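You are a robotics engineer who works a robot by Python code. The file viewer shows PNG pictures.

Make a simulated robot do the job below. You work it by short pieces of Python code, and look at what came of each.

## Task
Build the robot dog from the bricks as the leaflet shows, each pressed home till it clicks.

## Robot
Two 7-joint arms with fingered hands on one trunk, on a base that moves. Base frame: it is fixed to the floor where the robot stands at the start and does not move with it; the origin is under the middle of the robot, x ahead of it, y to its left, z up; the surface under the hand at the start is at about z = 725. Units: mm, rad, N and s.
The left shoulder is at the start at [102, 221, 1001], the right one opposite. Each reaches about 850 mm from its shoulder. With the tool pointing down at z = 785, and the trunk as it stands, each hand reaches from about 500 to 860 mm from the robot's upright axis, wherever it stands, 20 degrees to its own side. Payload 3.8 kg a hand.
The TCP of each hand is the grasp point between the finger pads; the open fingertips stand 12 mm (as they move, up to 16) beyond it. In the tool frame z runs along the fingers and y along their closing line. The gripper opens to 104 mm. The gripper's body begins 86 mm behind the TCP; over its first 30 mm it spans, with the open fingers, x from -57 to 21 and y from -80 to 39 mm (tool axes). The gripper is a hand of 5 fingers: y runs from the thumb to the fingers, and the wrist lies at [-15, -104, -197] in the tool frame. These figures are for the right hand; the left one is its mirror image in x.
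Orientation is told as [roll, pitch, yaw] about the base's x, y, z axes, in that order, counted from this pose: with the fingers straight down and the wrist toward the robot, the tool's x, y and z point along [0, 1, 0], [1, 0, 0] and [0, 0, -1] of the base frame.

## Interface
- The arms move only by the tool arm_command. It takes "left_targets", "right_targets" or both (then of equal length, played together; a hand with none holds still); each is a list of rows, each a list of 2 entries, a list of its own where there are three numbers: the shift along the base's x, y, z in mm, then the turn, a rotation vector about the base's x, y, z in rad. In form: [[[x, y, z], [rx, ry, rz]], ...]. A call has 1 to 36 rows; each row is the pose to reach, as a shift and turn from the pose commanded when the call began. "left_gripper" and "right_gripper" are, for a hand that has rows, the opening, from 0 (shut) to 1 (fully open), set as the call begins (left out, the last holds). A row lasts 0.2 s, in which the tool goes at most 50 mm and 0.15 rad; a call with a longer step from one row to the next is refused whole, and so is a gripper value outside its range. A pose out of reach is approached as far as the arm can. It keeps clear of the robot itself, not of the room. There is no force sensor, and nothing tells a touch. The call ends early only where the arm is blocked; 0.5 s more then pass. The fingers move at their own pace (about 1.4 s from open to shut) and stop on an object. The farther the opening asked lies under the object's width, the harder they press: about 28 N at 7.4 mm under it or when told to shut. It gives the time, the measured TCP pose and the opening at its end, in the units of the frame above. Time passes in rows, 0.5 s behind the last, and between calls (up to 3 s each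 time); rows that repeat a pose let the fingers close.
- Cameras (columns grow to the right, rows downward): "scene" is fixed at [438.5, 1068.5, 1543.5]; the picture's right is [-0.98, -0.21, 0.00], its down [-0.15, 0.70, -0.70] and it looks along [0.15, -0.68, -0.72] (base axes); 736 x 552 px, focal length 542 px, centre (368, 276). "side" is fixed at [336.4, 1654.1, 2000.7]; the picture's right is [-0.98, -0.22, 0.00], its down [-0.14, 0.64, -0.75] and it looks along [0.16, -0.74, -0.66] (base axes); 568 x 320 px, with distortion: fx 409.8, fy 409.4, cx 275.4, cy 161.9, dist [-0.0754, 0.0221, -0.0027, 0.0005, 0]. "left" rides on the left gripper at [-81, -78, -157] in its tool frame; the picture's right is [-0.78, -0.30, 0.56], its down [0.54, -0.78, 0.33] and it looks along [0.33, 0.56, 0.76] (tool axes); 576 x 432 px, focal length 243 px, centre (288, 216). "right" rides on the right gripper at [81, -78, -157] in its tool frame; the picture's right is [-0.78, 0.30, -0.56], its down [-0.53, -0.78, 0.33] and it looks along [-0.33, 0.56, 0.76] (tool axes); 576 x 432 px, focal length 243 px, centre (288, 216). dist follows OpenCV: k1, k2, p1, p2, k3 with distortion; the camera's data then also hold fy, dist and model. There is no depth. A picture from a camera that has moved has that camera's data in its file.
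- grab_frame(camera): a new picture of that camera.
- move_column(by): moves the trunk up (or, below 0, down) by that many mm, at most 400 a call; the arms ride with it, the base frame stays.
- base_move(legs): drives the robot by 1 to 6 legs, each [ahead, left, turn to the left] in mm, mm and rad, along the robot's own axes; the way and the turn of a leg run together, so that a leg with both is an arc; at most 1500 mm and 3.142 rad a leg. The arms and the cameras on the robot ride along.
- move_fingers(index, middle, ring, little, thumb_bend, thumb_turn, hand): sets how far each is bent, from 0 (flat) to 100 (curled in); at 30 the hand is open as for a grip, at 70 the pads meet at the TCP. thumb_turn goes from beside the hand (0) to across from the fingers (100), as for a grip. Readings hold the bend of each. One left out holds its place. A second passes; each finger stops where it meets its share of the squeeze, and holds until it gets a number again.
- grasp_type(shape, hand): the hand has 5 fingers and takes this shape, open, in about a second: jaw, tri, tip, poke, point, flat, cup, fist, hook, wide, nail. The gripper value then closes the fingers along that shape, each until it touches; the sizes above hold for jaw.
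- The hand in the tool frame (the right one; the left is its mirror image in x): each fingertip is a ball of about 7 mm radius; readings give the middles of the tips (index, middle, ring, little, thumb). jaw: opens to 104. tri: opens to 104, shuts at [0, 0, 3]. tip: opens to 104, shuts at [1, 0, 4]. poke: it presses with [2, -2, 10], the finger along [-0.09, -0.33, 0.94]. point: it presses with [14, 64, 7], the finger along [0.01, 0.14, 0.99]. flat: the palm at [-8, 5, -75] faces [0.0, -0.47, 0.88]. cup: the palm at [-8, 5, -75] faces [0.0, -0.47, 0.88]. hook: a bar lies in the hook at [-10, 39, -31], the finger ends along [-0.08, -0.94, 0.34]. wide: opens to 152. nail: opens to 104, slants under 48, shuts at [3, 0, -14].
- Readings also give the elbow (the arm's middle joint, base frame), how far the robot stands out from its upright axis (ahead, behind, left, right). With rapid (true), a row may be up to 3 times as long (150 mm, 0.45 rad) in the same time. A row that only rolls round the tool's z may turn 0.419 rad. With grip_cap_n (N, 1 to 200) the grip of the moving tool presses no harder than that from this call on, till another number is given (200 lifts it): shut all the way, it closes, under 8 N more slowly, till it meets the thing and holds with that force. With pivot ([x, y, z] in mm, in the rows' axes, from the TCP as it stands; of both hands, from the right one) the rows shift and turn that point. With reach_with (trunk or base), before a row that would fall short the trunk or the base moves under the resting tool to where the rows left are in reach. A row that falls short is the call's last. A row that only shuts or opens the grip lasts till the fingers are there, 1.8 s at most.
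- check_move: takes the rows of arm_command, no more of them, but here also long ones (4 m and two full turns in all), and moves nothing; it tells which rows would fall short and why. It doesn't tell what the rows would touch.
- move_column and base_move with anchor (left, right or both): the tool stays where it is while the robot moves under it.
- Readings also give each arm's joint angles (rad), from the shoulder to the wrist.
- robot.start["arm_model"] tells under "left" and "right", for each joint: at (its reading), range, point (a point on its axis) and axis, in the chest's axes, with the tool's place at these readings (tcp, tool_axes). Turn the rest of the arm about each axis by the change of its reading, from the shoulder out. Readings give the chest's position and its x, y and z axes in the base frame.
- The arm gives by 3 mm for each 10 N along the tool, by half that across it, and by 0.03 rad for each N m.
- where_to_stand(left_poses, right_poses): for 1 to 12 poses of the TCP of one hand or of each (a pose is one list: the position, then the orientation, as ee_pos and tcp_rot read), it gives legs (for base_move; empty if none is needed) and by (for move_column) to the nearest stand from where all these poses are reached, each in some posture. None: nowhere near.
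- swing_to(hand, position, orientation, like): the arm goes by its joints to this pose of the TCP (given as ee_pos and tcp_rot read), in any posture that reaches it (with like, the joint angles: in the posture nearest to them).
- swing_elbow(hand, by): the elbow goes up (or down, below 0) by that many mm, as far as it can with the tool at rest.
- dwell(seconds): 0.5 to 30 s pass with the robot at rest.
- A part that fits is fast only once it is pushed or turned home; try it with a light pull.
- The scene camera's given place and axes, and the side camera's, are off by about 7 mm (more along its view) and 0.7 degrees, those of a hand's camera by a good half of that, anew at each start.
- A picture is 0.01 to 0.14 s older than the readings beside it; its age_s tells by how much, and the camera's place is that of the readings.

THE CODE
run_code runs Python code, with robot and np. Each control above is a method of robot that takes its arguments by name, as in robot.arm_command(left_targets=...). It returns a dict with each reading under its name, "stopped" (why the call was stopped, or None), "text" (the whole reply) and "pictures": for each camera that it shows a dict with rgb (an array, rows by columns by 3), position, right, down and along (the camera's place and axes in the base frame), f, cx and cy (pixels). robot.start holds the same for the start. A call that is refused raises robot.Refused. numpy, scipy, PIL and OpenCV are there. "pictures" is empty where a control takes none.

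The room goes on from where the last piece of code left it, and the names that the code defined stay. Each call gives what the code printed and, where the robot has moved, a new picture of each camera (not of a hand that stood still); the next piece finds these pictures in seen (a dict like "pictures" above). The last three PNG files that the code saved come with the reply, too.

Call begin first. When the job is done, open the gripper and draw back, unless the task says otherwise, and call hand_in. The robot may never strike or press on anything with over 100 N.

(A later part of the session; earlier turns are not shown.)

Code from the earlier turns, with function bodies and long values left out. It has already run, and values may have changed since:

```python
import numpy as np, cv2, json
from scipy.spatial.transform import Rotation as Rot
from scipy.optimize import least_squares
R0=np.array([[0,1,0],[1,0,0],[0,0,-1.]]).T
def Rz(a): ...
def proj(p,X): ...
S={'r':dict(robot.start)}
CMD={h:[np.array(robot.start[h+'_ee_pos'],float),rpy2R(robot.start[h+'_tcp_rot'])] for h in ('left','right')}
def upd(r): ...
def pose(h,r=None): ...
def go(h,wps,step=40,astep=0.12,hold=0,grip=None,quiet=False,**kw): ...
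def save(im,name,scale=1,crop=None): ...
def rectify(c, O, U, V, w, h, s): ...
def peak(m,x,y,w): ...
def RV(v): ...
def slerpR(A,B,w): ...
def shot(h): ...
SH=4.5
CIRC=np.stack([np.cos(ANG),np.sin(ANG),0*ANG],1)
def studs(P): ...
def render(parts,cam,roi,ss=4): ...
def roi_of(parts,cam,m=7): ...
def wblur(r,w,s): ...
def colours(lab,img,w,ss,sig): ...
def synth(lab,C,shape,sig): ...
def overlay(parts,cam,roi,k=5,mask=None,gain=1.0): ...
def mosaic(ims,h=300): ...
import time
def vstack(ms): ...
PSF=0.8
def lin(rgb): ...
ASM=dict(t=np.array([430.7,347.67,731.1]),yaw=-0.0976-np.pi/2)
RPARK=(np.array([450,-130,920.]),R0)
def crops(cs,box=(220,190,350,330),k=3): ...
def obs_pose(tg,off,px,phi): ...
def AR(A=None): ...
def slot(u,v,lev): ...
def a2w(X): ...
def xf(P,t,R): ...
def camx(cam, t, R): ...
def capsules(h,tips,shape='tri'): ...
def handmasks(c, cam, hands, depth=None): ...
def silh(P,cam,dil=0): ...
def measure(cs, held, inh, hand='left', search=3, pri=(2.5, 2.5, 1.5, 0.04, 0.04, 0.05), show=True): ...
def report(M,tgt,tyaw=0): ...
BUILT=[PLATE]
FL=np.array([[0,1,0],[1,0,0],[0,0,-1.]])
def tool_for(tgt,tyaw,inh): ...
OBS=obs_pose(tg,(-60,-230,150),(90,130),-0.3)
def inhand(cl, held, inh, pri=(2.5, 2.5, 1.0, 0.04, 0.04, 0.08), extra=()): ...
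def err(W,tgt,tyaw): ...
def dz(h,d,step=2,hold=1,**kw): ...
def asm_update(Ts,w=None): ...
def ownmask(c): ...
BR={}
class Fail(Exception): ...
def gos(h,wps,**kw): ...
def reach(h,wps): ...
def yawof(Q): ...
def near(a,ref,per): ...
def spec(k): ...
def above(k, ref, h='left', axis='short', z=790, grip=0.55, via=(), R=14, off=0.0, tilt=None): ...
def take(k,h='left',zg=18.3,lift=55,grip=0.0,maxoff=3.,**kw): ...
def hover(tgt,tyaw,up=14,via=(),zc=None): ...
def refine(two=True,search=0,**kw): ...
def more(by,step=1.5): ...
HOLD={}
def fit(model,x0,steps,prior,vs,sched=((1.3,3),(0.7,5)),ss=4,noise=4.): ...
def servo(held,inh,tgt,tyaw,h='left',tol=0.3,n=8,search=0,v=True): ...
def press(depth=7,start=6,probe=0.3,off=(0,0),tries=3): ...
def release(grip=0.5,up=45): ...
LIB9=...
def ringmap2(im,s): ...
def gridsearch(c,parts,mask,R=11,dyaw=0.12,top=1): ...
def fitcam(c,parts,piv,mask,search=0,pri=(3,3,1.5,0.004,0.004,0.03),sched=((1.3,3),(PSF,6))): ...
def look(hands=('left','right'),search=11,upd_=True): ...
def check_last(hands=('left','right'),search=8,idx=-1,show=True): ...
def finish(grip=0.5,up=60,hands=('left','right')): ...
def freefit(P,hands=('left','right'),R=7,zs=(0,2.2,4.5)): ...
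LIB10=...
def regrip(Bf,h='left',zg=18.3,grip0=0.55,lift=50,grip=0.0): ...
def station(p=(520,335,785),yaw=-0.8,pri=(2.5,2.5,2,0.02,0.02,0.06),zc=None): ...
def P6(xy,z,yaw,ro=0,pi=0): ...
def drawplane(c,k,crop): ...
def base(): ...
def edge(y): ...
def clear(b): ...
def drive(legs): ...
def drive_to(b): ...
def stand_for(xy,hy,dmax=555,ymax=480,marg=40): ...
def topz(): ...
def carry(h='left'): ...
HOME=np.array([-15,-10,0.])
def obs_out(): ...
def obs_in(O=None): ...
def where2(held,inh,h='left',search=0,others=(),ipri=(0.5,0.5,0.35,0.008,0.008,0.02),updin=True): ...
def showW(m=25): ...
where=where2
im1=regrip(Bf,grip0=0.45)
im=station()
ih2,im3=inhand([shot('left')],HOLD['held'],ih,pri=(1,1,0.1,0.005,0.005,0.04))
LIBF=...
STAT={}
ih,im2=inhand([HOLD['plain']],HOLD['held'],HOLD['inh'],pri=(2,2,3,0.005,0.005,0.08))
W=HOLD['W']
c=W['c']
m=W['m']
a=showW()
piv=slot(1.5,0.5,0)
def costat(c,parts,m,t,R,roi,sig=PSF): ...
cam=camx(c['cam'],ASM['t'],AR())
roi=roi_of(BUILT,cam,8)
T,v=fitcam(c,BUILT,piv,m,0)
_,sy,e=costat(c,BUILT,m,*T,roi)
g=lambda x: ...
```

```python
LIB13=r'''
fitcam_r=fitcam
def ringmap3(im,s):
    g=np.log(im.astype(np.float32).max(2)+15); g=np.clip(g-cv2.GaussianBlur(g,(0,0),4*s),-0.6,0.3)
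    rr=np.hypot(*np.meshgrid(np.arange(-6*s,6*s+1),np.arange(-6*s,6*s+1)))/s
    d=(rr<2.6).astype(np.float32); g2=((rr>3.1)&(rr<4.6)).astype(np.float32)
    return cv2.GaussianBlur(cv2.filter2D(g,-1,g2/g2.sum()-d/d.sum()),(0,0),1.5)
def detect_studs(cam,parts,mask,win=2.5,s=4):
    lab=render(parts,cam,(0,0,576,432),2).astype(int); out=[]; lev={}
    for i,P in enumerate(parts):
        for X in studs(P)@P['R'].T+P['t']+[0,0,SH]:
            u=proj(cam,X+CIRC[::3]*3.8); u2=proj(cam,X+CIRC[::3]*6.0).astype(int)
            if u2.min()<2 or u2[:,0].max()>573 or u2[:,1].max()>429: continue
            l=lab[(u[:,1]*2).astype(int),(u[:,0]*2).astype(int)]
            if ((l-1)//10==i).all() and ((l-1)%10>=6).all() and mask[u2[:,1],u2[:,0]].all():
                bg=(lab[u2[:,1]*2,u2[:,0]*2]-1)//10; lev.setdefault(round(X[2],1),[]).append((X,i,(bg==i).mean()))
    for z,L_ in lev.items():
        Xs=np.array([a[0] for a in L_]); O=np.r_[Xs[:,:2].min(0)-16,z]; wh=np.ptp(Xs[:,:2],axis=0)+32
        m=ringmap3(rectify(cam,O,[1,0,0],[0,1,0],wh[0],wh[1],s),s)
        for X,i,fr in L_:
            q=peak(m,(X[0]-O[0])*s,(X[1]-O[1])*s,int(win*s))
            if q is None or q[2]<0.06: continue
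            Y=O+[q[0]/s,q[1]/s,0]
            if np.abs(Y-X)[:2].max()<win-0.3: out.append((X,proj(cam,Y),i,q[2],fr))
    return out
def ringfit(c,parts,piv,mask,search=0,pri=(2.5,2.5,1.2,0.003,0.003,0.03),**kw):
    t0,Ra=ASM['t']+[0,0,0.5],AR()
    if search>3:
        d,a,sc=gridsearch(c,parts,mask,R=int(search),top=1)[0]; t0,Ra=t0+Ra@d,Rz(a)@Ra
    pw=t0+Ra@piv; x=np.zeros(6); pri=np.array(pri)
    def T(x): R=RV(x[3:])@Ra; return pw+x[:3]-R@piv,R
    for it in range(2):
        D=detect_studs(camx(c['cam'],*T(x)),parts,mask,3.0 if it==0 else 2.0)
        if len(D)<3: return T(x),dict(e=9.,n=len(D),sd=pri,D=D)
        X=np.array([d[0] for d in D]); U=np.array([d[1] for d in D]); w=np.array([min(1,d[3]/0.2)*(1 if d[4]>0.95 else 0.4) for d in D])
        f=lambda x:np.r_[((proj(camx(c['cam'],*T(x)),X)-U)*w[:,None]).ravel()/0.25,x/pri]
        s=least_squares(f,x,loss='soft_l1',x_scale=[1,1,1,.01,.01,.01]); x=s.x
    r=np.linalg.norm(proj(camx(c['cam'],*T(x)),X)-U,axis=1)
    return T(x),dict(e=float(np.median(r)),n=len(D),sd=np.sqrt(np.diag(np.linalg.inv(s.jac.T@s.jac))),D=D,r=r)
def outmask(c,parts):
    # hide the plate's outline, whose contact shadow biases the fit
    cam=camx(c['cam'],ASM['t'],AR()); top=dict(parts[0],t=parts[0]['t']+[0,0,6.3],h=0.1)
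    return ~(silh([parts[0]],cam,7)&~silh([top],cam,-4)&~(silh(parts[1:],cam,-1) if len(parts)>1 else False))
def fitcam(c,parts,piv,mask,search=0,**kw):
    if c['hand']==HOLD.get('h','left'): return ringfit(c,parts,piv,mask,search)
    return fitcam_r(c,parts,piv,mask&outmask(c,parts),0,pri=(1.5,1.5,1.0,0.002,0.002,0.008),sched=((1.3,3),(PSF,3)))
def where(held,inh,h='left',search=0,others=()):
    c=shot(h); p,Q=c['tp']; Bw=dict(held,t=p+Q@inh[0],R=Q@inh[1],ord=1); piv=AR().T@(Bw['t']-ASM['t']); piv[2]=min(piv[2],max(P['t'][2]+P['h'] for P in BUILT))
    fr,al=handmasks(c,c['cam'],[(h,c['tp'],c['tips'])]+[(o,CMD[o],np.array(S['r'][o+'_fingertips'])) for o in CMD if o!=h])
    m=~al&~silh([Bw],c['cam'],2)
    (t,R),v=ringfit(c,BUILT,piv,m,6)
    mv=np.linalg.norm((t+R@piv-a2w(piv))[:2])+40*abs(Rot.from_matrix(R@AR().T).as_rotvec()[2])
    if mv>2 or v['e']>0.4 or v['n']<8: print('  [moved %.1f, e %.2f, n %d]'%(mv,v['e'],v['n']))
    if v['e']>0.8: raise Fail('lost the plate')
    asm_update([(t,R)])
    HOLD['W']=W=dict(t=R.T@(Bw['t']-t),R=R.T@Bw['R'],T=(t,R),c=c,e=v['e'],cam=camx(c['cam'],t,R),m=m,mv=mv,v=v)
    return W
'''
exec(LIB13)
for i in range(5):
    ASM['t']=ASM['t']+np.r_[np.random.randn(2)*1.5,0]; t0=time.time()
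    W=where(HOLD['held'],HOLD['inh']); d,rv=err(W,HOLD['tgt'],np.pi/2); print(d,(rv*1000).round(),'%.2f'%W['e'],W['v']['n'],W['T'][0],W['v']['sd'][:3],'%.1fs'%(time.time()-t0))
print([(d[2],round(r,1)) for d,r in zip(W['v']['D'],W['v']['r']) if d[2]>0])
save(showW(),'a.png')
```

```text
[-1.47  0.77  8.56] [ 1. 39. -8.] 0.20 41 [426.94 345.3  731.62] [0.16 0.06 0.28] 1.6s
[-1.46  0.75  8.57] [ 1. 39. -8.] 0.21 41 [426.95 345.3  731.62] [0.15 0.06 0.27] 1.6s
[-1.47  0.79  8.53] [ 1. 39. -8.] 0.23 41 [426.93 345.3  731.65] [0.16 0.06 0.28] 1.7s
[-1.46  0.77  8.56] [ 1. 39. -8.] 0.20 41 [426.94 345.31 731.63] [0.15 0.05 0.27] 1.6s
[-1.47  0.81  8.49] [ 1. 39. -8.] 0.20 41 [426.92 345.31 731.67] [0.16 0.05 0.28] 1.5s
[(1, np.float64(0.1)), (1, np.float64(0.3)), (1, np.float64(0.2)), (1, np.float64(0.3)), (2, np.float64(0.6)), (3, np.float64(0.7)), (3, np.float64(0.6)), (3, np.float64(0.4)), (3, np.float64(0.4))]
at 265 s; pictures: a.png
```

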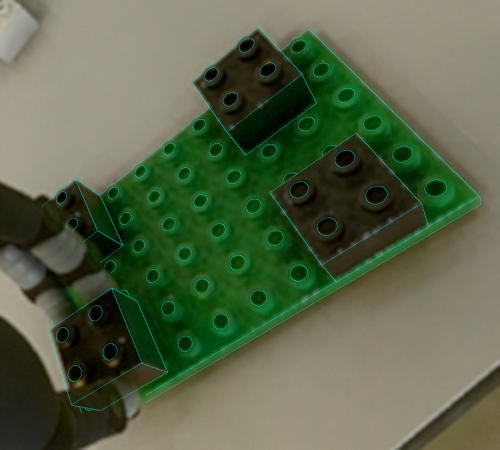

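```python
LIB14=r'''
def wiggle(h,amp=1.6,n=14):
    p,Q=CMD[h]; aa=np.r_[np.linspace(0.6,amp,n-3),amp*0.8,amp*0.5,amp*0.25]
    go(h,[(p+AR()@[a*np.cos(t),a*np.sin(t),0],Q) for a,t in zip(aa,np.arange(n)*1.05)]+[(p,Q)],hold=1,quiet=True)
def press(depth=6,start=6,off=(0,0),wig=1.5,zw=2.0):
    h,held,inh,tgt,tyaw=[HOLD[k] for k in ('h','held','inh','tgt','tyaw')]
    if not HOLD.get('low'):
        W=servo(held,inh,tgt+[*off,start+3],tyaw,h,tol=0.8,n=3,v=False); dz(h,-2.7)
    else: dz(h,start-HOLD['z'],step=3)
    W=servo(held,inh,tgt+[*off,start],tyaw,h); d,rv=err(W,tgt,tyaw); HOLD['z']=d[2]; HOLD['low']=True
    if np.abs(d[:2]-off).max()>0.9: raise Fail('not aligned')
    d=more(d[2]-zw,2)
    if wig:
        wiggle(h,wig); d,rv=err(where(held,inh,h),tgt,tyaw); print(' after wiggle',d,(rv*1000).round())
    return more(HOLD['z']+depth)
'''
exec(LIB14)
HOLD['inh']=(np.array([-0.6,-1.35,17.1]),RV([0,0,-0.008])@FL)
d=press()
print(S['r']['left_fingertips']); save(showW(),'a.png')
```

```text
servo (0.2 -0.6 -0.0|3 6 2) (0.2 -0.5 0.3|4 6 2) (-0.3 0.7 0.9|3 6 1) (-0.0 -0.1 -0.6|5 6 2)
cmd:actual 3.7:4.0 2.0:2.9 | last [-0.57  0.56  2.87] [6. 6. 2.]
 after wiggle [-0.64  0.48  3.08] [4. 5. 5.]
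cmd:actual 0.4:2.8 -1.2:2.3 -2.8:1.2 -4.4:-0.6 -6.0:-0.9 | last [-0.47  0.88 -0.94] [10.  9.  7.]
[[-9.0, 17.9, 4.8], [9.3, 18.2, 4.1], [24.3, -4.2, -65.0], [37.1, -6.6, -70.1], [-1.6, -21.4, 3.3]]
at 274 s; pictures: scene, left, side, a.png
```

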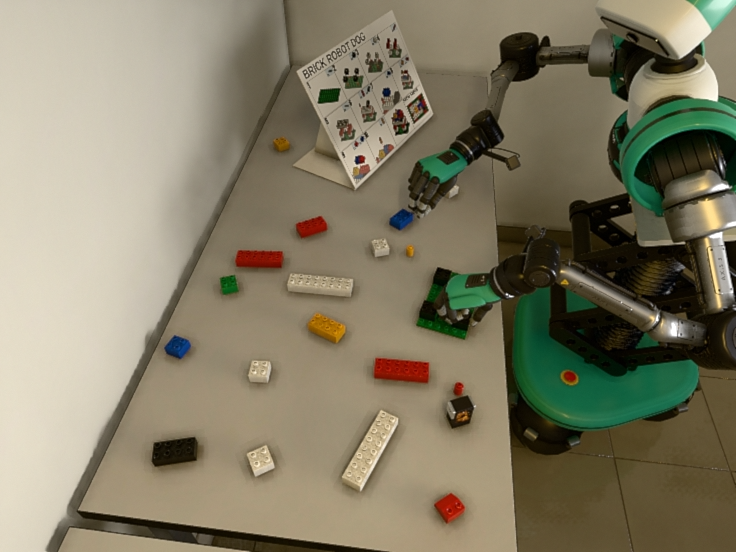

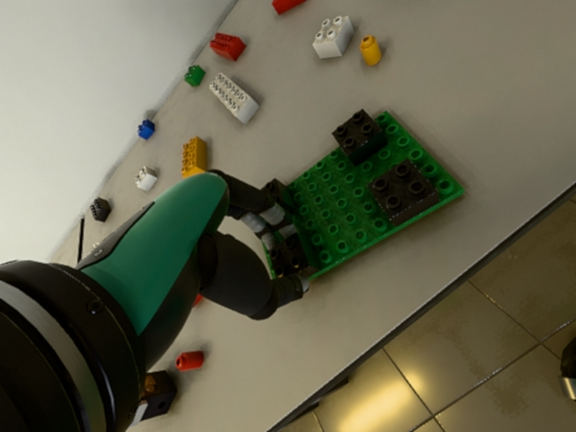

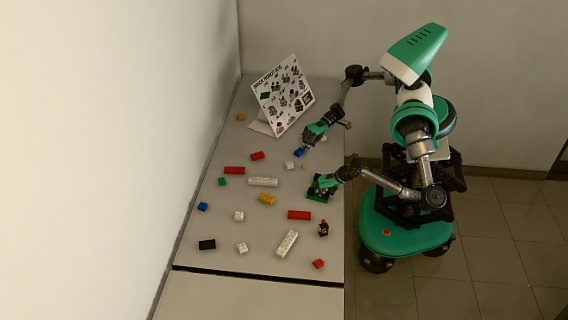

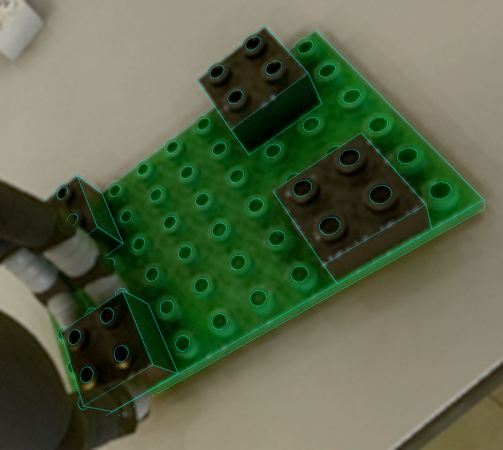

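```python
release(0.42,60)
LIB15=r'''
def survey(poses=None,show=True):
    z=topz()+45; C0=ASM['t']
    poses=poses or [([C0[0]+25,C0[1]+115,z],-0.13),([C0[0]+95,C0[1]+20,z],-1.1),([C0[0]+85,C0[1]-35,z],-1.65)]
    out=[]; ims=[]
    for p,yw in poses:
        p0,Q0=CMD['left']; Q=Rz(yw)@R0; gos('left',[([*p0[:2],max(p0[2],p[2])],Q0),(p,Q)],hold=2); c=shot('left')
        fr,al=handmasks(c,c['cam'],[('left',c['tp'],c['tips']),('right',CMD['right'],np.array(S['r']['right_fingertips']))])
        T,v=ringfit(c,BUILT,np.zeros(3),~al,8); asm_update([T]); cam=camx(c['cam'],*T); out.append((c,T,detect_studs(cam,BUILT,~al,3.2))); ims.append(overlay(BUILT,cam,roi_of(BUILT,cam,8),3,~al))
    n=len(BUILT)
    def f(x):
        r=[]; dzs=np.r_[0,x[6*len(out):]]
        for j,(c,T,D) in enumerate(out):
            e=x[6*j:6*j+6]; cam=camx(c['cam'],T[0]+e[:3],RV(e[3:]/1000)@T[1]); X=np.array([d[0]+[0,0,dzs[d[2]]] for d in D]); U=np.array([d[1] for d in D])
            r+=[(proj(cam,X)-U).ravel()/0.25,e[:3]/3,e[3:]/4]
        return np.concatenate(r+[dzs/5])
    s=least_squares(f,np.zeros(6*len(out)+n-1),loss='soft_l1'); sd=np.sqrt(np.diag(np.linalg.inv(s.jac.T@s.jac)))
    print('heights:',['%s %.1f+-%.1f'%(P.get('name','?'),a,b) for P,a,b in zip(BUILT[1:],s.x[6*len(out):],sd[6*len(out):]) if b<2],'ASM',ASM['t'][:2],round(ASM['yaw'],3))
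    return mosaic(ims,330)
'''
exec(LIB15)
save(survey(),'a.png')
```

```text
heights: ['? 0.3+-0.2', 'blk22c 0.8+-0.2', 'blk22a 0.5+-0.2', 'blk22b 0.5+-0.4'] ASM [430.28 343.46] -1.726
at 285 s; pictures: scene, left, side, a.png
```

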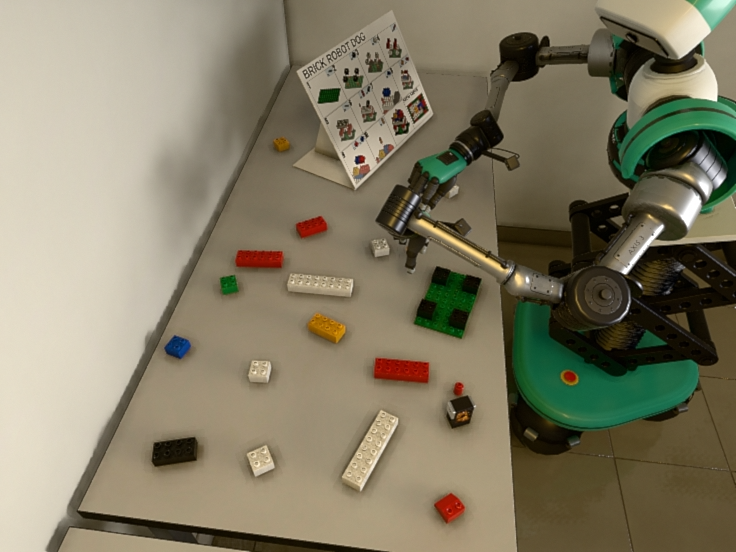

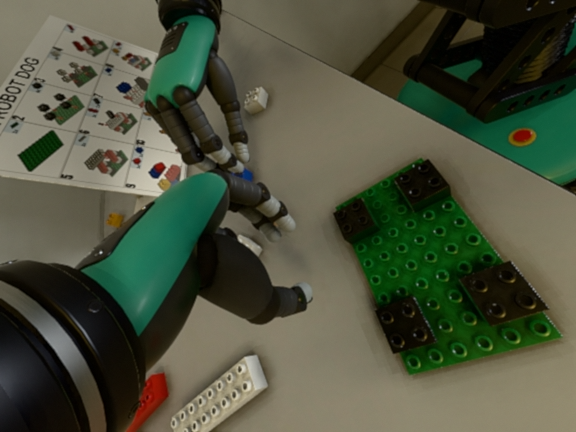

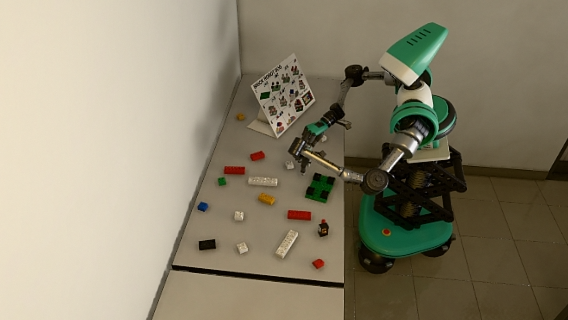

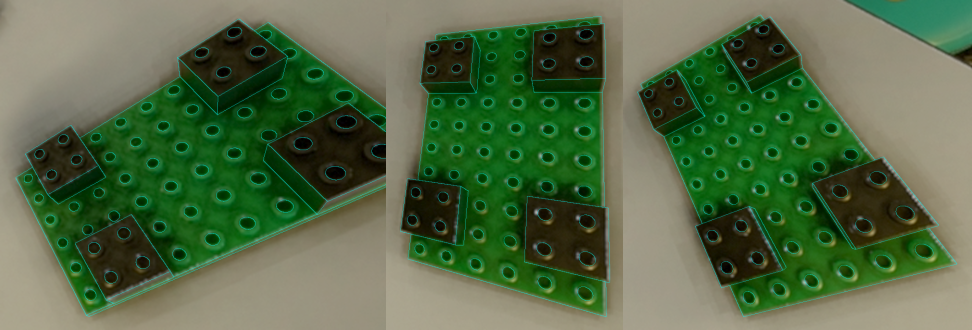

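```python
BUILT[1]['name']='blk22d'
def station(p=(520,335,785),yaw=-0.8,pri=(2.5,2.5,1.5,0.01,0.01,0.06),zc=None):
    h=HOLD['h']; p=np.array(p,float); Q=Rz(yaw)@R0; p0,Q0=CMD[h]
    zc=max(p0[2],topz()+45,p[2],zc or 0)
    w=[([*p0[:2],zc],Q0),([*p[:2],zc],Q),(p,Q)]; reach(h,w); gos(h,w,hold=2); obs_in()
    cs=[shot(h),shot('right')]
    M=measure(cs,HOLD['held'],HOLD['inh'],h,search=8,pri=pri); HOLD['plain']=cs[0]; asm_update(M['T'][:1])
    print('inh',HOLD['inh'][0],'->',M['inh'][0],'rot',(Rot.from_matrix(M['inh'][1]@HOLD['held']['FL'].T).as_rotvec()*1000).round(),'e',M['e'],[(T[0]-ASM['t']).round(1).tolist() for T in M['T']])
    HOLD['inh']=M['inh']; HOLD['M']=M; HOLD['low']=False; return M['im']
obs_out()
m=above('wh22b',-1.0); im1=take('wh22b',zg=19); im=station(); save(mosaic([im1,im],300),'a.png')
```

```text
Traceback (most recent call last):
  File "code68", line 11, in <module>
    obs_out()
    ~~~~~~~^^
Fail: short: right at [ 445.7 -135.7  918.2] want [ 450. -130.  920.] rot 0.014
clock: 287.6
left_ee_pos: [509.3, 309.9, 800.0]
left_tcp_rot: [0.004, -0.004, -1.656]
left_width: 44.2
left_shape: tri
left_bend: [53.0, 53.0, 95.0, 97.0, 53.0, 100.0]
left_fingertips: [[-10.2, 29.6, 4.9], [8.6, 28.6, 4.6], [24.5, -6.6, -54.5], [36.8, -8.6, -61.9], [-0.3, -29.9, 2.0]]
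left_joint angles: [1.035, 0.972, -0.417, 1.504, 1.744, -1.772, -1.292]
left_elbow: [217.8, 448.3, 899.9]
right_ee
at 288 s; pictures: scene, right, side
```

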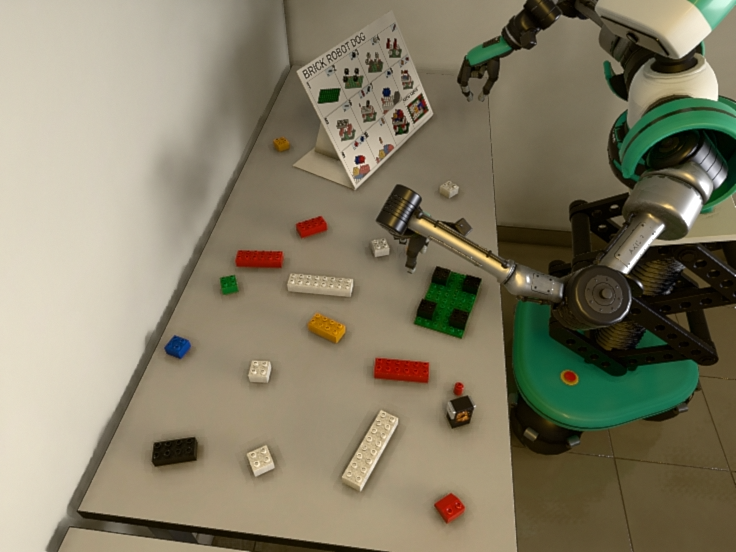

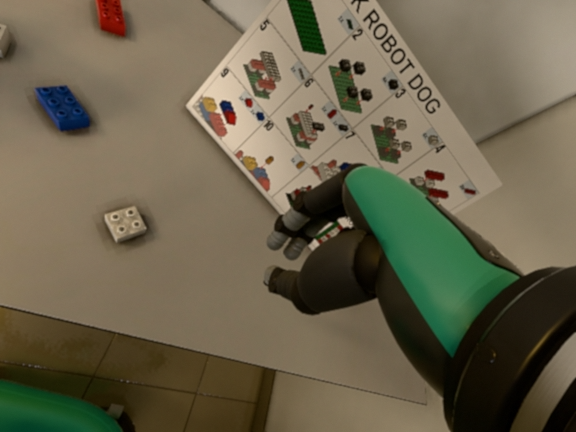

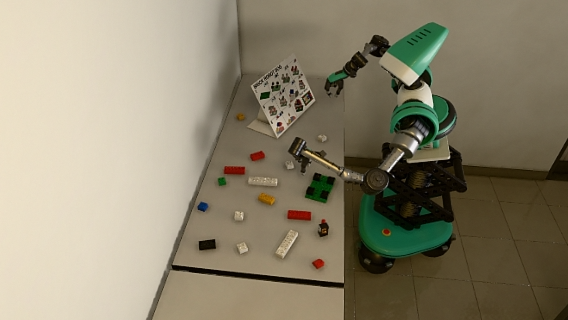

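```python
def gos(h,wps,**kw):
    kw.setdefault('quiet',True); r=go(h,wps,**kw); p,Q=pose(h); tp=np.array(wps[-1][0],float)
    er=0 if wps[-1][1] is None else np.linalg.norm(Rot.from_matrix(Q@wps[-1][1].T).as_rotvec())
    if r['stopped'] or np.linalg.norm(p-tp)>8 or er>0.04:
        CMD[h]=[p,Q]; raise Fail('short: %s at %s want %s rot %.3f\n%s'%(h,p,tp,er,r['text'][:200]))
    CMD[h]=[CMD[h][0]+0.3*(p-CMD[h][0]),slerpR(CMD[h][1],Q,0.3)]
    return r
def obs_in(O=None):
    O=O or OBS
    if np.linalg.norm(CMD['right'][0]-RPARK[0])<60: gos('right',[([480,60,max(900,O[0][2]+50)],Rz(0.5)@R0),(O[0]+[0,-15,50],O[1]),O],hold=2)
    elif np.linalg.norm(CMD['right'][0]-O[0])>8: gos('right',[O],hold=2)
m=above('wh22b',-1.0); im1=take('wh22b',zg=19); im=station(); save(mosaic([im1,im],300),'a.png')
```

```text
wh22b seen [593.55 229.39   0.48] moved [-0.26 -0.14] [6.0]
before closing [ 1.43  0.96 19.14] yaw -0.005 [4.8]
closed 20.2 [-8.3, 17.8, 4.0] [7.8, 18.0, 3.6] [0.0, -21.8, 2.9]
in hand [-0.4  -1.6  19.05] rot mrad [  1. -13.  -4.] sd [0.17 0.18 0.4 ] [5. 4. 4.] e [4.7]
inh [-0.4  -1.6  19.05] -> [-1.21 -2.45 17.98] rot [  9. -13. -29.] e [8.0, 8.4, 0.2, 5.8] [[0.0, 0.0, 0.7], [-0.0, -0.8, -0.1]]
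at 302 s; pictures: scene, right, left, side, a.png
```

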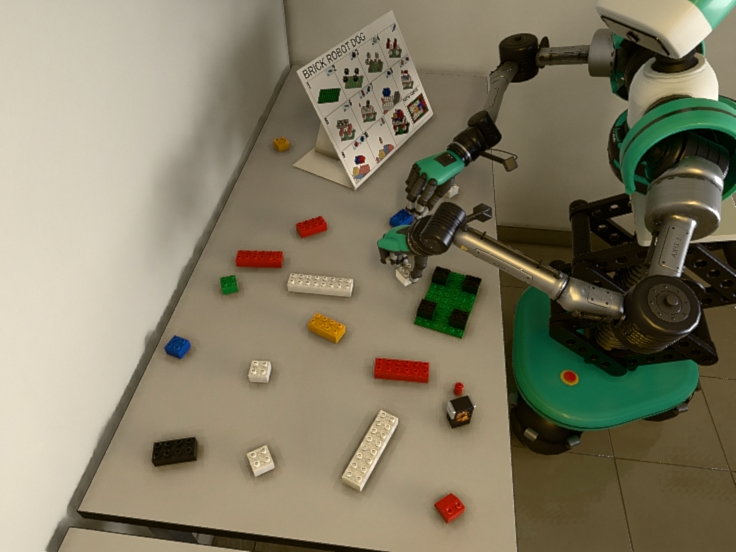

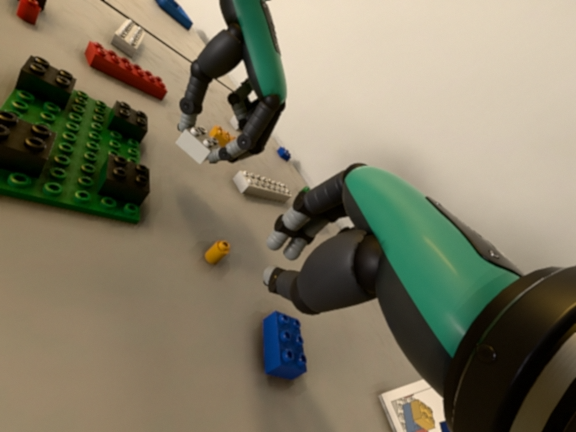

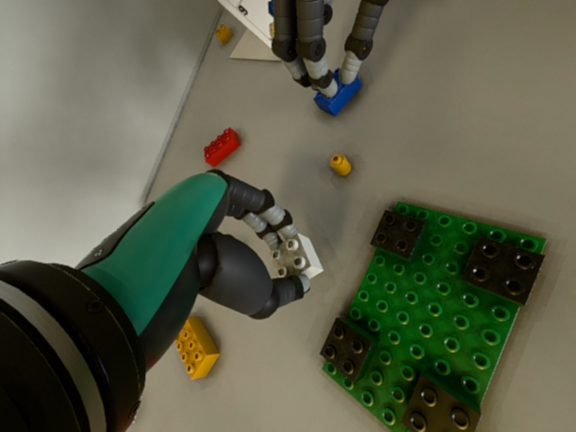

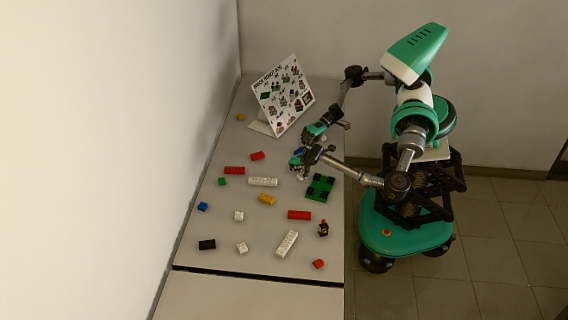

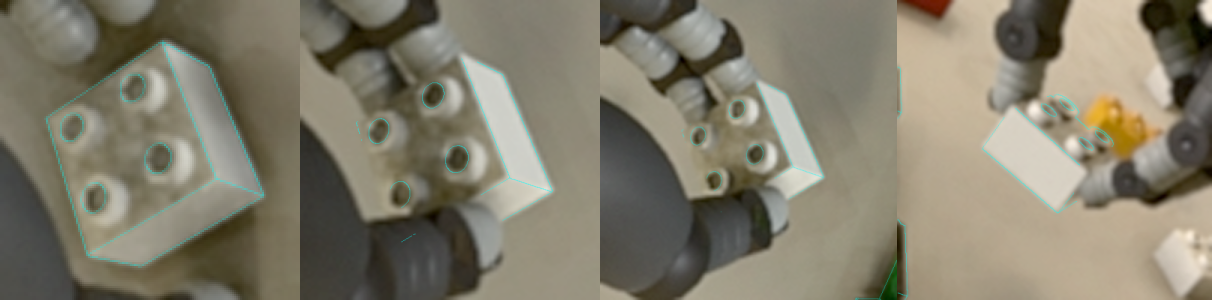

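```python
def finish(grip=0.48,up=60):
    release(grip,up); x,Ts,im=check_last(); return im
def put(tgt,tyaw,grip=0.48,depth=6,thr=0.6,**kw):
    hover(tgt,tyaw,up=12); d=press(depth=depth,**kw); im0=showW()
    if d[2]<thr: return mosaic([im0,finish(grip)],320)
    print('NOT released'); return im0
save(put(slot(7.5,4.5,1),0),'a.png')
```

```text
servo (0.7 -0.9 -0.2|7 -3 1) (0.2 0.5 0.4|7 -2 2) (0.2 0.4 0.5|7 -3 1) (-0.8 -0.6 -0.5|7 -2 1) (0.1 0.1 -0.1|8 -2 1)
cmd:actual 3.9:4.1 2.0:3.8 | last [ 0.45 -0.4   3.83] [ 9. -1.  2.]
  [moved 16.4, e 0.18, n 35]
 after wiggle [ 0.7 13.2  2.8] [ 7. -3. 98.]
  [moved 3.4, e 0.15, n 35]
  [moved 6.1, e 0.13, n 35]
cmd:actual 0.4:2.3 -1.2:1.8 -2.8:-0.1 -4.4:-0.3 -6.0:-0.7 | last [-0.04 16.86 -0.7 ] [ 11.  -3. -64.]
placed: off [ 2.47  0.27 -1.56] rot [ -35. -222.  -44.] sd [0.08 0.03 0.05] e [0.1, 10.6] ASM [409.59 343.05] -1.661 [[0.0, 0.0, 0.4], [-0.4, -2.0, 0.8]]
at 322 s; pictures: scene, left, side, a.png
```

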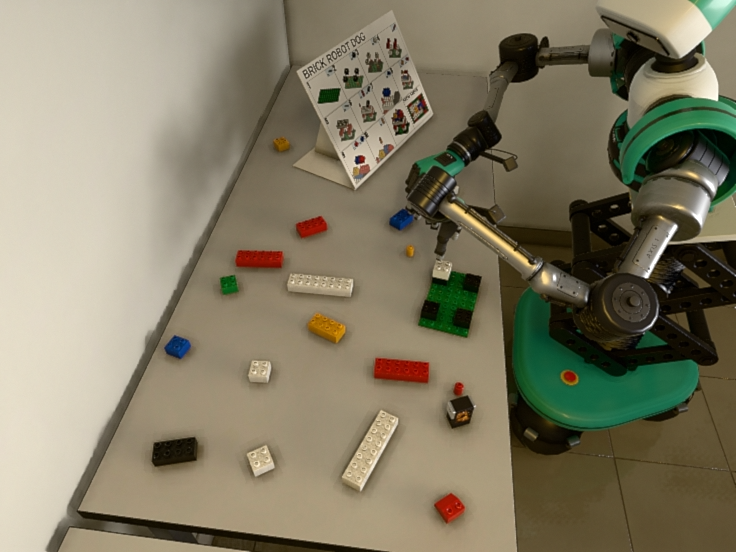

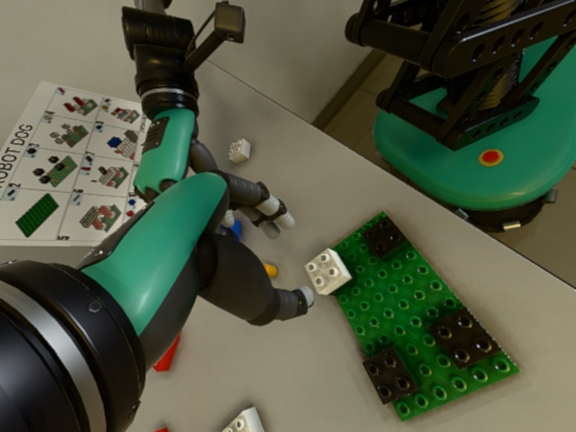

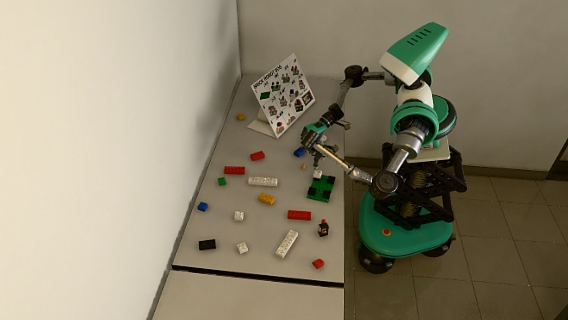

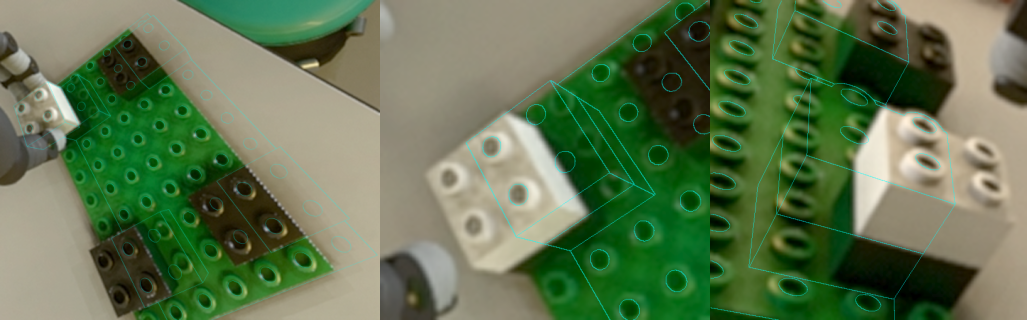

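```python
LIB9b=LIB9[LIB9.index('def gridsearch'):LIB9.index('def fitcam')].replace("top=1):","top=1,piv=np.zeros(3)):").replace("dyaw=0.12","dyaw=0.2")
LIB9b=LIB9b.replace("(np.array(L_)@Rm.T+[115,85])","((np.array(L_)-piv[:2])@Rm.T+piv[:2]+[135,105])").replace("O=[-115,-85,z]","O=[-135,-105,z]").replace("230,170","270,210")
LIB9b=LIB9b.replace("np.array([(i-n)/s,(j-n)/s,0])","np.array([(i-n)/s,(j-n)/s,0])+piv-Rz(ys[k])@piv")
exec(LIB9b)
LIB13=LIB13.replace("R=int(search),top=1)","R=int(search),top=1,piv=piv)").replace("fitcam_r=fitcam\n",""); exec(LIB13)
ASM['t']=a2w([0,16,0]); 
x,Ts,im=check_last(); im0=look(('left',),search=6); save(mosaic([im0,im],350),'a.png')
```

```text
placed: off [0.07 0.3  0.41] rot [ 7. -1.  9.] sd [0.04 0.03 0.03] e [0.2, 6.7] ASM [425.51 341.63] -1.66 [[0.0, 0.0, 0.5], [0.2, -0.9, -0.2]]
left asm [425.52 341.63 731.52] yaw -1.660 e 0.1
at 322 s; pictures: a.png
```

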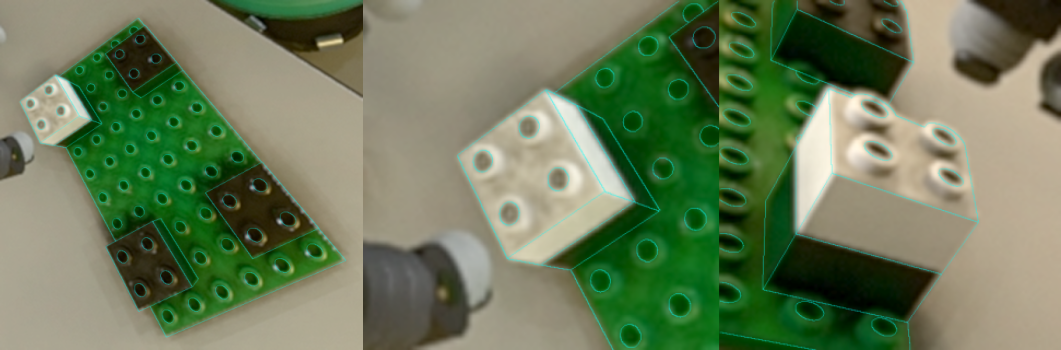

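```python
obs_out(); gos('right',[([430,-330,950],R0)])
m=above('wh22a',-0.6); im1=take('wh22a',zg=19)
gos('left',[([480,150,840],Rz(-0.7)@R0),([520,335,840],Rz(-0.8)@R0)]); gos('right',[RPARK])
im=station(); im2=put(slot(7.5,0.5,1),0,wig=0); save(vstack([mosaic([im1,im],200),im2]),'a.png')
```

```text
wh22a seen [472.74 -10.26   0.96] moved [-0.57 -0.9 ] [5.0]
before closing [ 1.25  0.51 18.66] yaw -0.014 [3.9]
closed 18.6 [-10.6, 16.0, 3.8] [7.3, 17.1, 4.3] [0.7, -23.0, 3.3]
in hand [-0.76 -3.06 18.34] rot mrad [-6.  0. -6.] sd [0.23 0.21 0.46] [6. 7. 5.] e [5.1]
inh [-0.76 -3.06 18.34] -> [-0.88 -2.81 18.3 ] rot [ -2.  -0. -27.] e [8.8, 6.9, 0.2, 5.4] [[0.0, 0.0, -0.0], [0.5, -1.3, -0.1]]
 servo (0.3 0.0 0.4|1 -7 2) (0.1 0.3 -0.0|1 -7 1)
cmd:actual 4.0:4.4 2.0:3.1 | last [0.51 1.77 3.07] [ 2. -5.  4.]
cmd:actual 0.4:2.9 -1.2:2.6 -2.8:2.1 -4.4:0.8 -6.0:-0.8 | last [ 0.44  1.55 -0.79] [ 5. -7.  2.]
placed: off [0.27 0.22 0.1 ] rot [10.  5. -5.] sd [0.04 0.03 0.02] e [0.1, 6.0] ASM [424.78 342.03] -1.663 [[0.0, 0.0, 0.5], [0.8, -1.3, -0.4]]
at 360 s; pictures: scene, right, left, side, a.png
```

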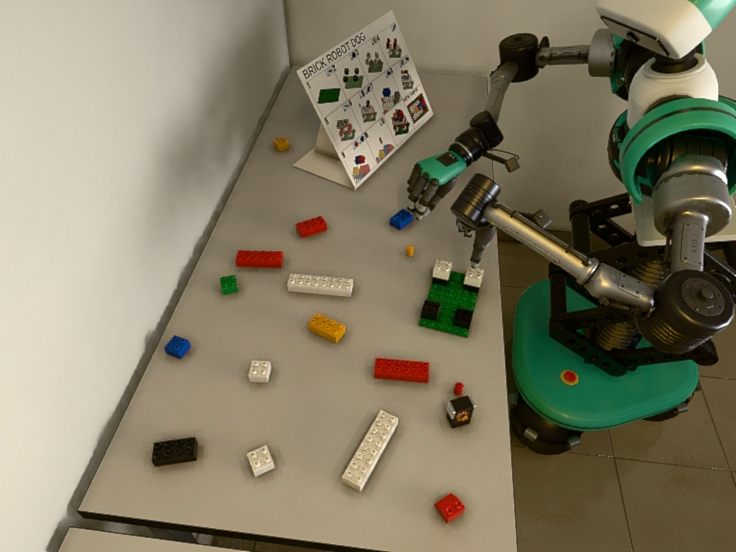

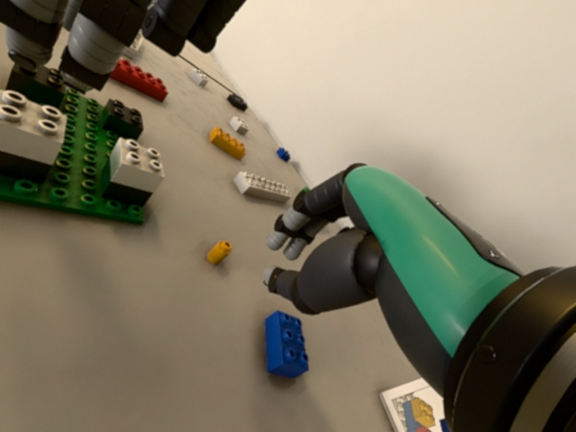

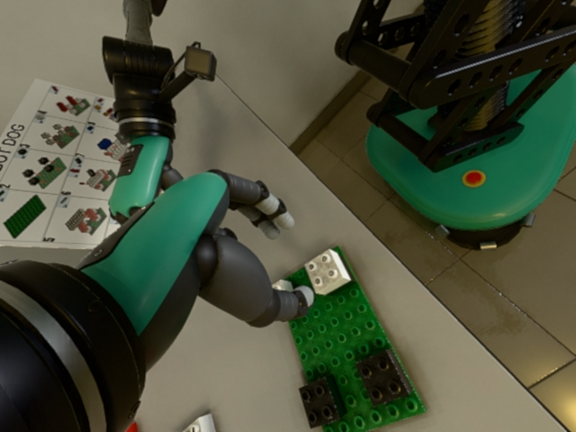

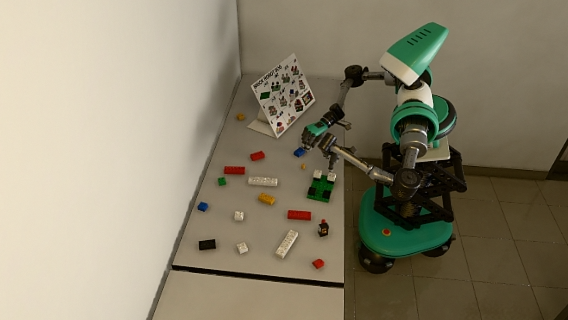

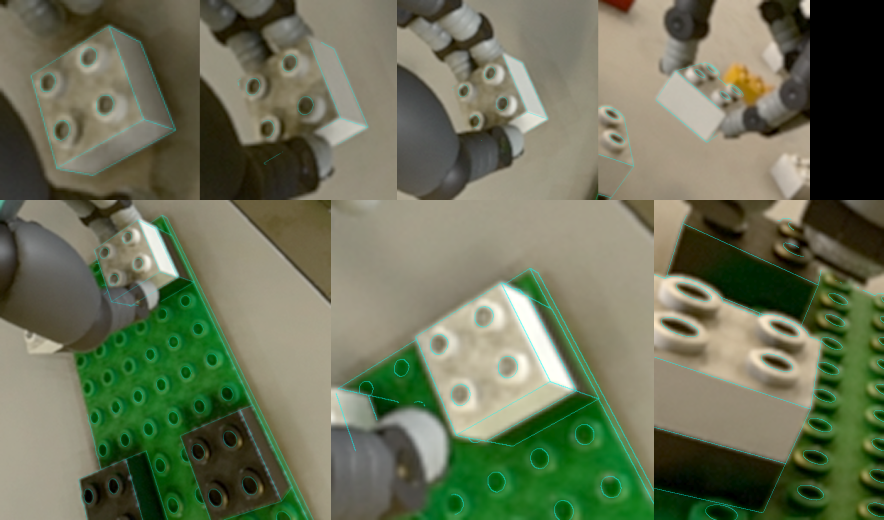

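```python
def fetch(k,ref,zg=19,axis='short',dmax=555,st=None,grip0=0.55,**kw):
    obs_out(); carry()
    if st is None: st=stand_for(BR[k]['xy'],ref,dmax)[1]
    drive_to(st); m=above(k,ref,axis=axis,grip=grip0); im=take(k,zg=zg,**kw); carry(); drive_to(HOME); return im
im1=fetch('wh22c',0.15)
im=station(); im2=put(slot(1.5,4.5,1),np.pi/2,wig=0,depth=7.5,grip=0.43); save(vstack([mosaic([im1,im],200),im2]),'a.png')
```

```text
base [-11.8 218.6   0. ] clear 130 None [[-2.8, -0.3, -1.1], [-0.7, 1.8, -0.6]]
base [ -8.1  222.7    0.01] clear 126 None [[5.2, -4.8, 0.6], [4.5, -3.1, 0.7]]
Traceback (most recent call last):
  File "code73", line 6, in <module>
    im1=fetch('wh22c',0.15)
  File "code73", line 5, in fetch
    drive_to(st); m=above(k,ref,axis=axis,grip=grip0); im=take(k,zg=zg,**kw); carry(); drive_to(HOME); return im
                    ~~~~~^^^^^^^^^^^^^^^^^^^^^^^^^^^^
  File "code69", line 6, in gos
    CMD[h]=[p,Q]; raise Fail('short: %s at %s want %s rot %.3f\n%s'%(h,p,tp,er,r['text'][:200]))
                  ^^^^^^^^^^^^^^^^^^^^^^^^^^^^^^^^^^^^^^^^^^^^^^^^^^^^^^^^^^^^^^^^^^^^^^^^^^^^^^
Fail: short: left at [742.2 582.3 792.3] want [734.93 587.88 790.  ] rot 0.004
clock: 372.2
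left_ee_pos: [742.2, 582.3, 792.3]
left_tcp_rot: [0.004, 0.002, 0.148]
left_width: 55.3
left_shape: tri
left_bend: [48.0, 48.0, 95.0, 96.0, 50.0, 100.0]
left_fingertips: [[-9.0, 35.3, 3.8
at 372 s; pictures: scene, right, left, side
```

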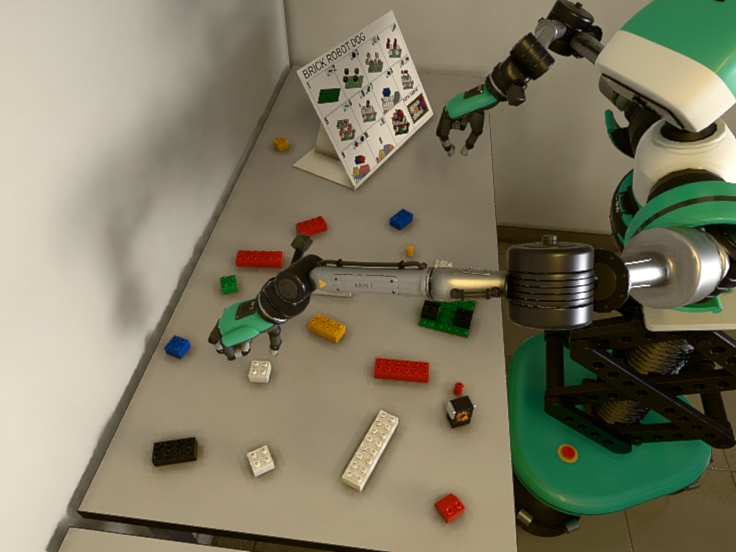

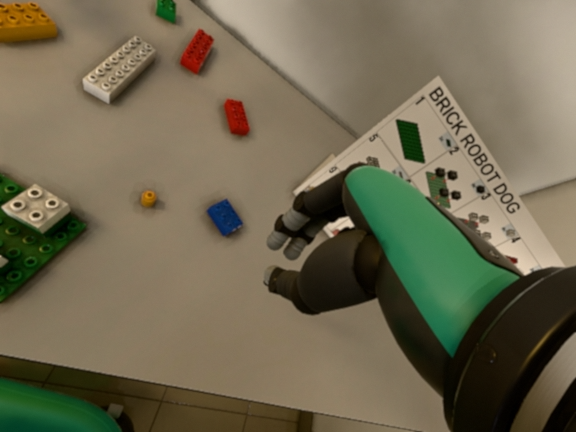

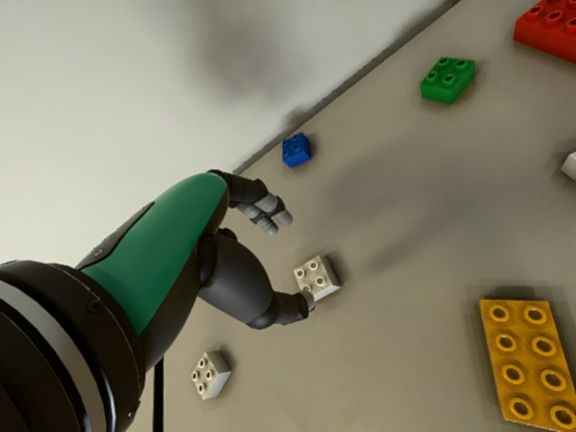

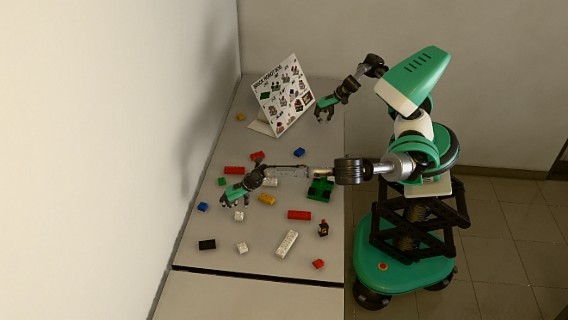

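```python
def drive(legs):
    r=upd(robot.base_move(legs=[[float(v) for v in l] for l in legs])); b1=base()
    for h in CMD: CMD[h]=list(pose(h))
    print('base',b1,'clear %.0f'%clear(b1),r['stopped'])
    if r['stopped']: raise Fail(r['text'][:300])
CMD['right']=list(pose('right'))
m=above('wh22c',0.15); im1=take('wh22c',zg=19); carry(); drive_to(HOME)
im=station(); im2=put(slot(1.5,4.5,1),np.pi/2,wig=0,depth=7.5,grip=0.43); save(vstack([mosaic([im1,im],200),im2]),'a.png')
```

```text
wh22c seen [734.29 587.88   0.16] moved [-0.64  0.01] [7.8]
before closing [ 0.98  1.81 17.34] yaw -0.009 [8.4]
closed 23.1 [-8.4, 18.8, 3.8] [10.1, 18.2, 4.1] [-1.2, -22.6, 2.3]
in hand [ 0.4  -1.17 16.43] rot mrad [ -1.   6. -45.] sd [0.2 0.2 0.4] [5. 8. 5.] e [10.4]
base [-9.2 -7.  -0. ] clear 145 None
inh [ 0.4  -1.17 16.43] -> [-0.28 -1.6  16.5 ] rot [ 16. -19. -18.] e [8.2, 8.4, 0.2, 6.8] [[0.0, 0.0, 1.3], [-0.6, -0.6, -0.6]]
 servo (-1.0 -0.1 -1.1|1 1 -3) (-0.3 0.5 0.5|3 1 -2) (0.0 -0.3 0.2|2 1 -3)
cmd:actual 4.1:4.2 2.0:3.7 | last [ 0.15 -0.73  3.74] [ 5.  2. -3.]
cmd:actual 0.4:3.6 -1.2:3.3 -2.8:3.2 -4.3:3.0 -5.9:2.8 -7.5:2.6 | last [1.32 0.12 2.55] [12.  6. -3.]
NOT released
at 401 s; pictures: scene, right, left, side, a.png
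```

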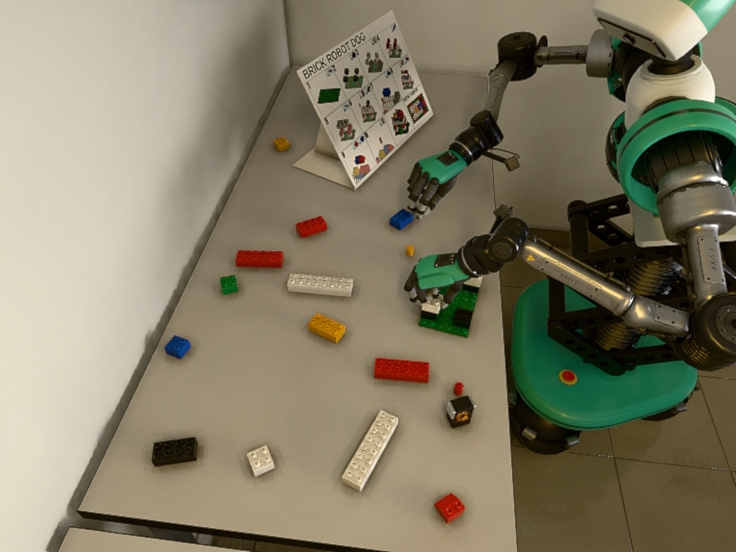

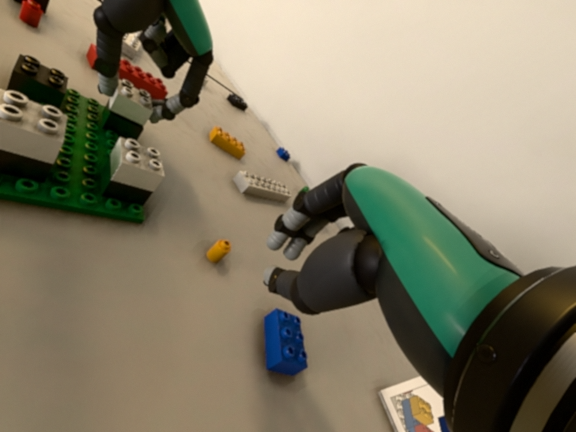

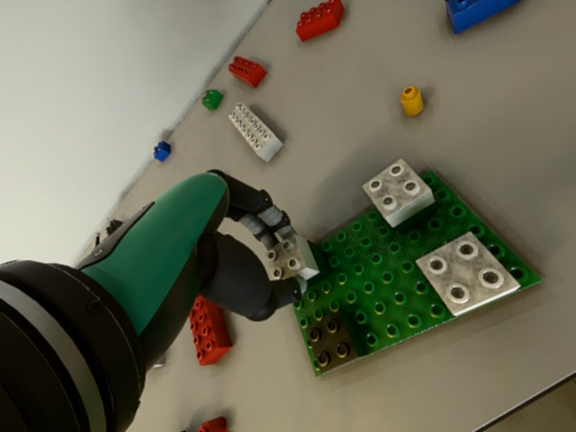

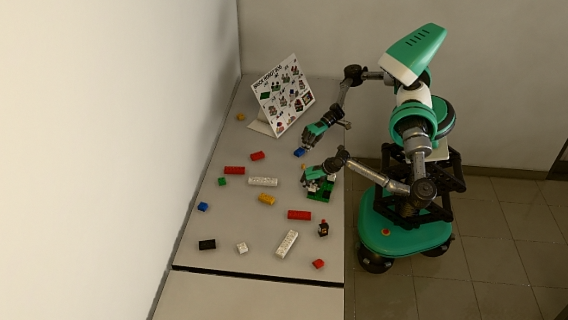

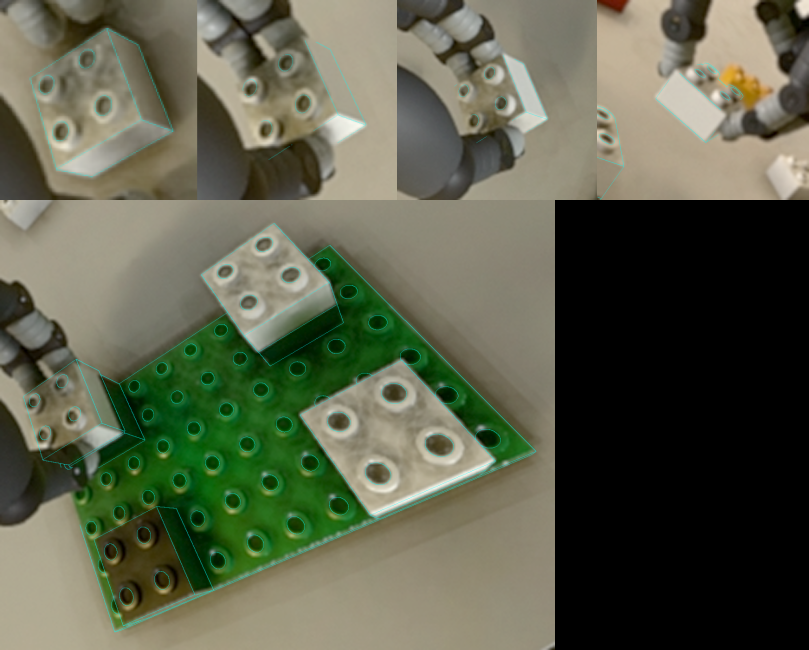

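```python
def remeasure(pri=(1.5,1.5,1.5,0.02,0.02,0.04),keep=True):
    h=HOLD['h']; M=measure([shot(h),shot('right')],HOLD['held'],HOLD['inh'],h,search=6,pri=pri); report(M,HOLD['tgt'],HOLD['tyaw']); print('inh',HOLD['inh'][0],'->',M['inh'][0])
    if keep: HOLD['inh']=M['inh']
    HOLD['M']=M; return M['im']
dz('left',10,step=3); HOLD['z']+=10
im=remeasure(); save(im,'a.png'); print(S['r']['left_fingertips'])
```

```text
brick-target [ 0.48 -0.73  3.68] rot mrad [ 19. -18.  12.] sd [0.07 0.06 0.1 ] dx [-0.46 -0.72  0.13] e [7.8, 8.8, 0.2, 6.8] asm [[0.6, -0.0, 0.2, 1], [0.4, -1.0, -0.6, 0]]
inh [-0.28 -1.6  16.5 ] -> [-0.08 -2.12 16.36]
[[-6.9, 18.0, 2.8], [11.1, 17.0, 3.6], [25.5, -4.3, -65.6], [37.0, -5.5, -69.9], [1.3, -22.9, 2.7]]
at 402 s; pictures: scene, side, a.png
```

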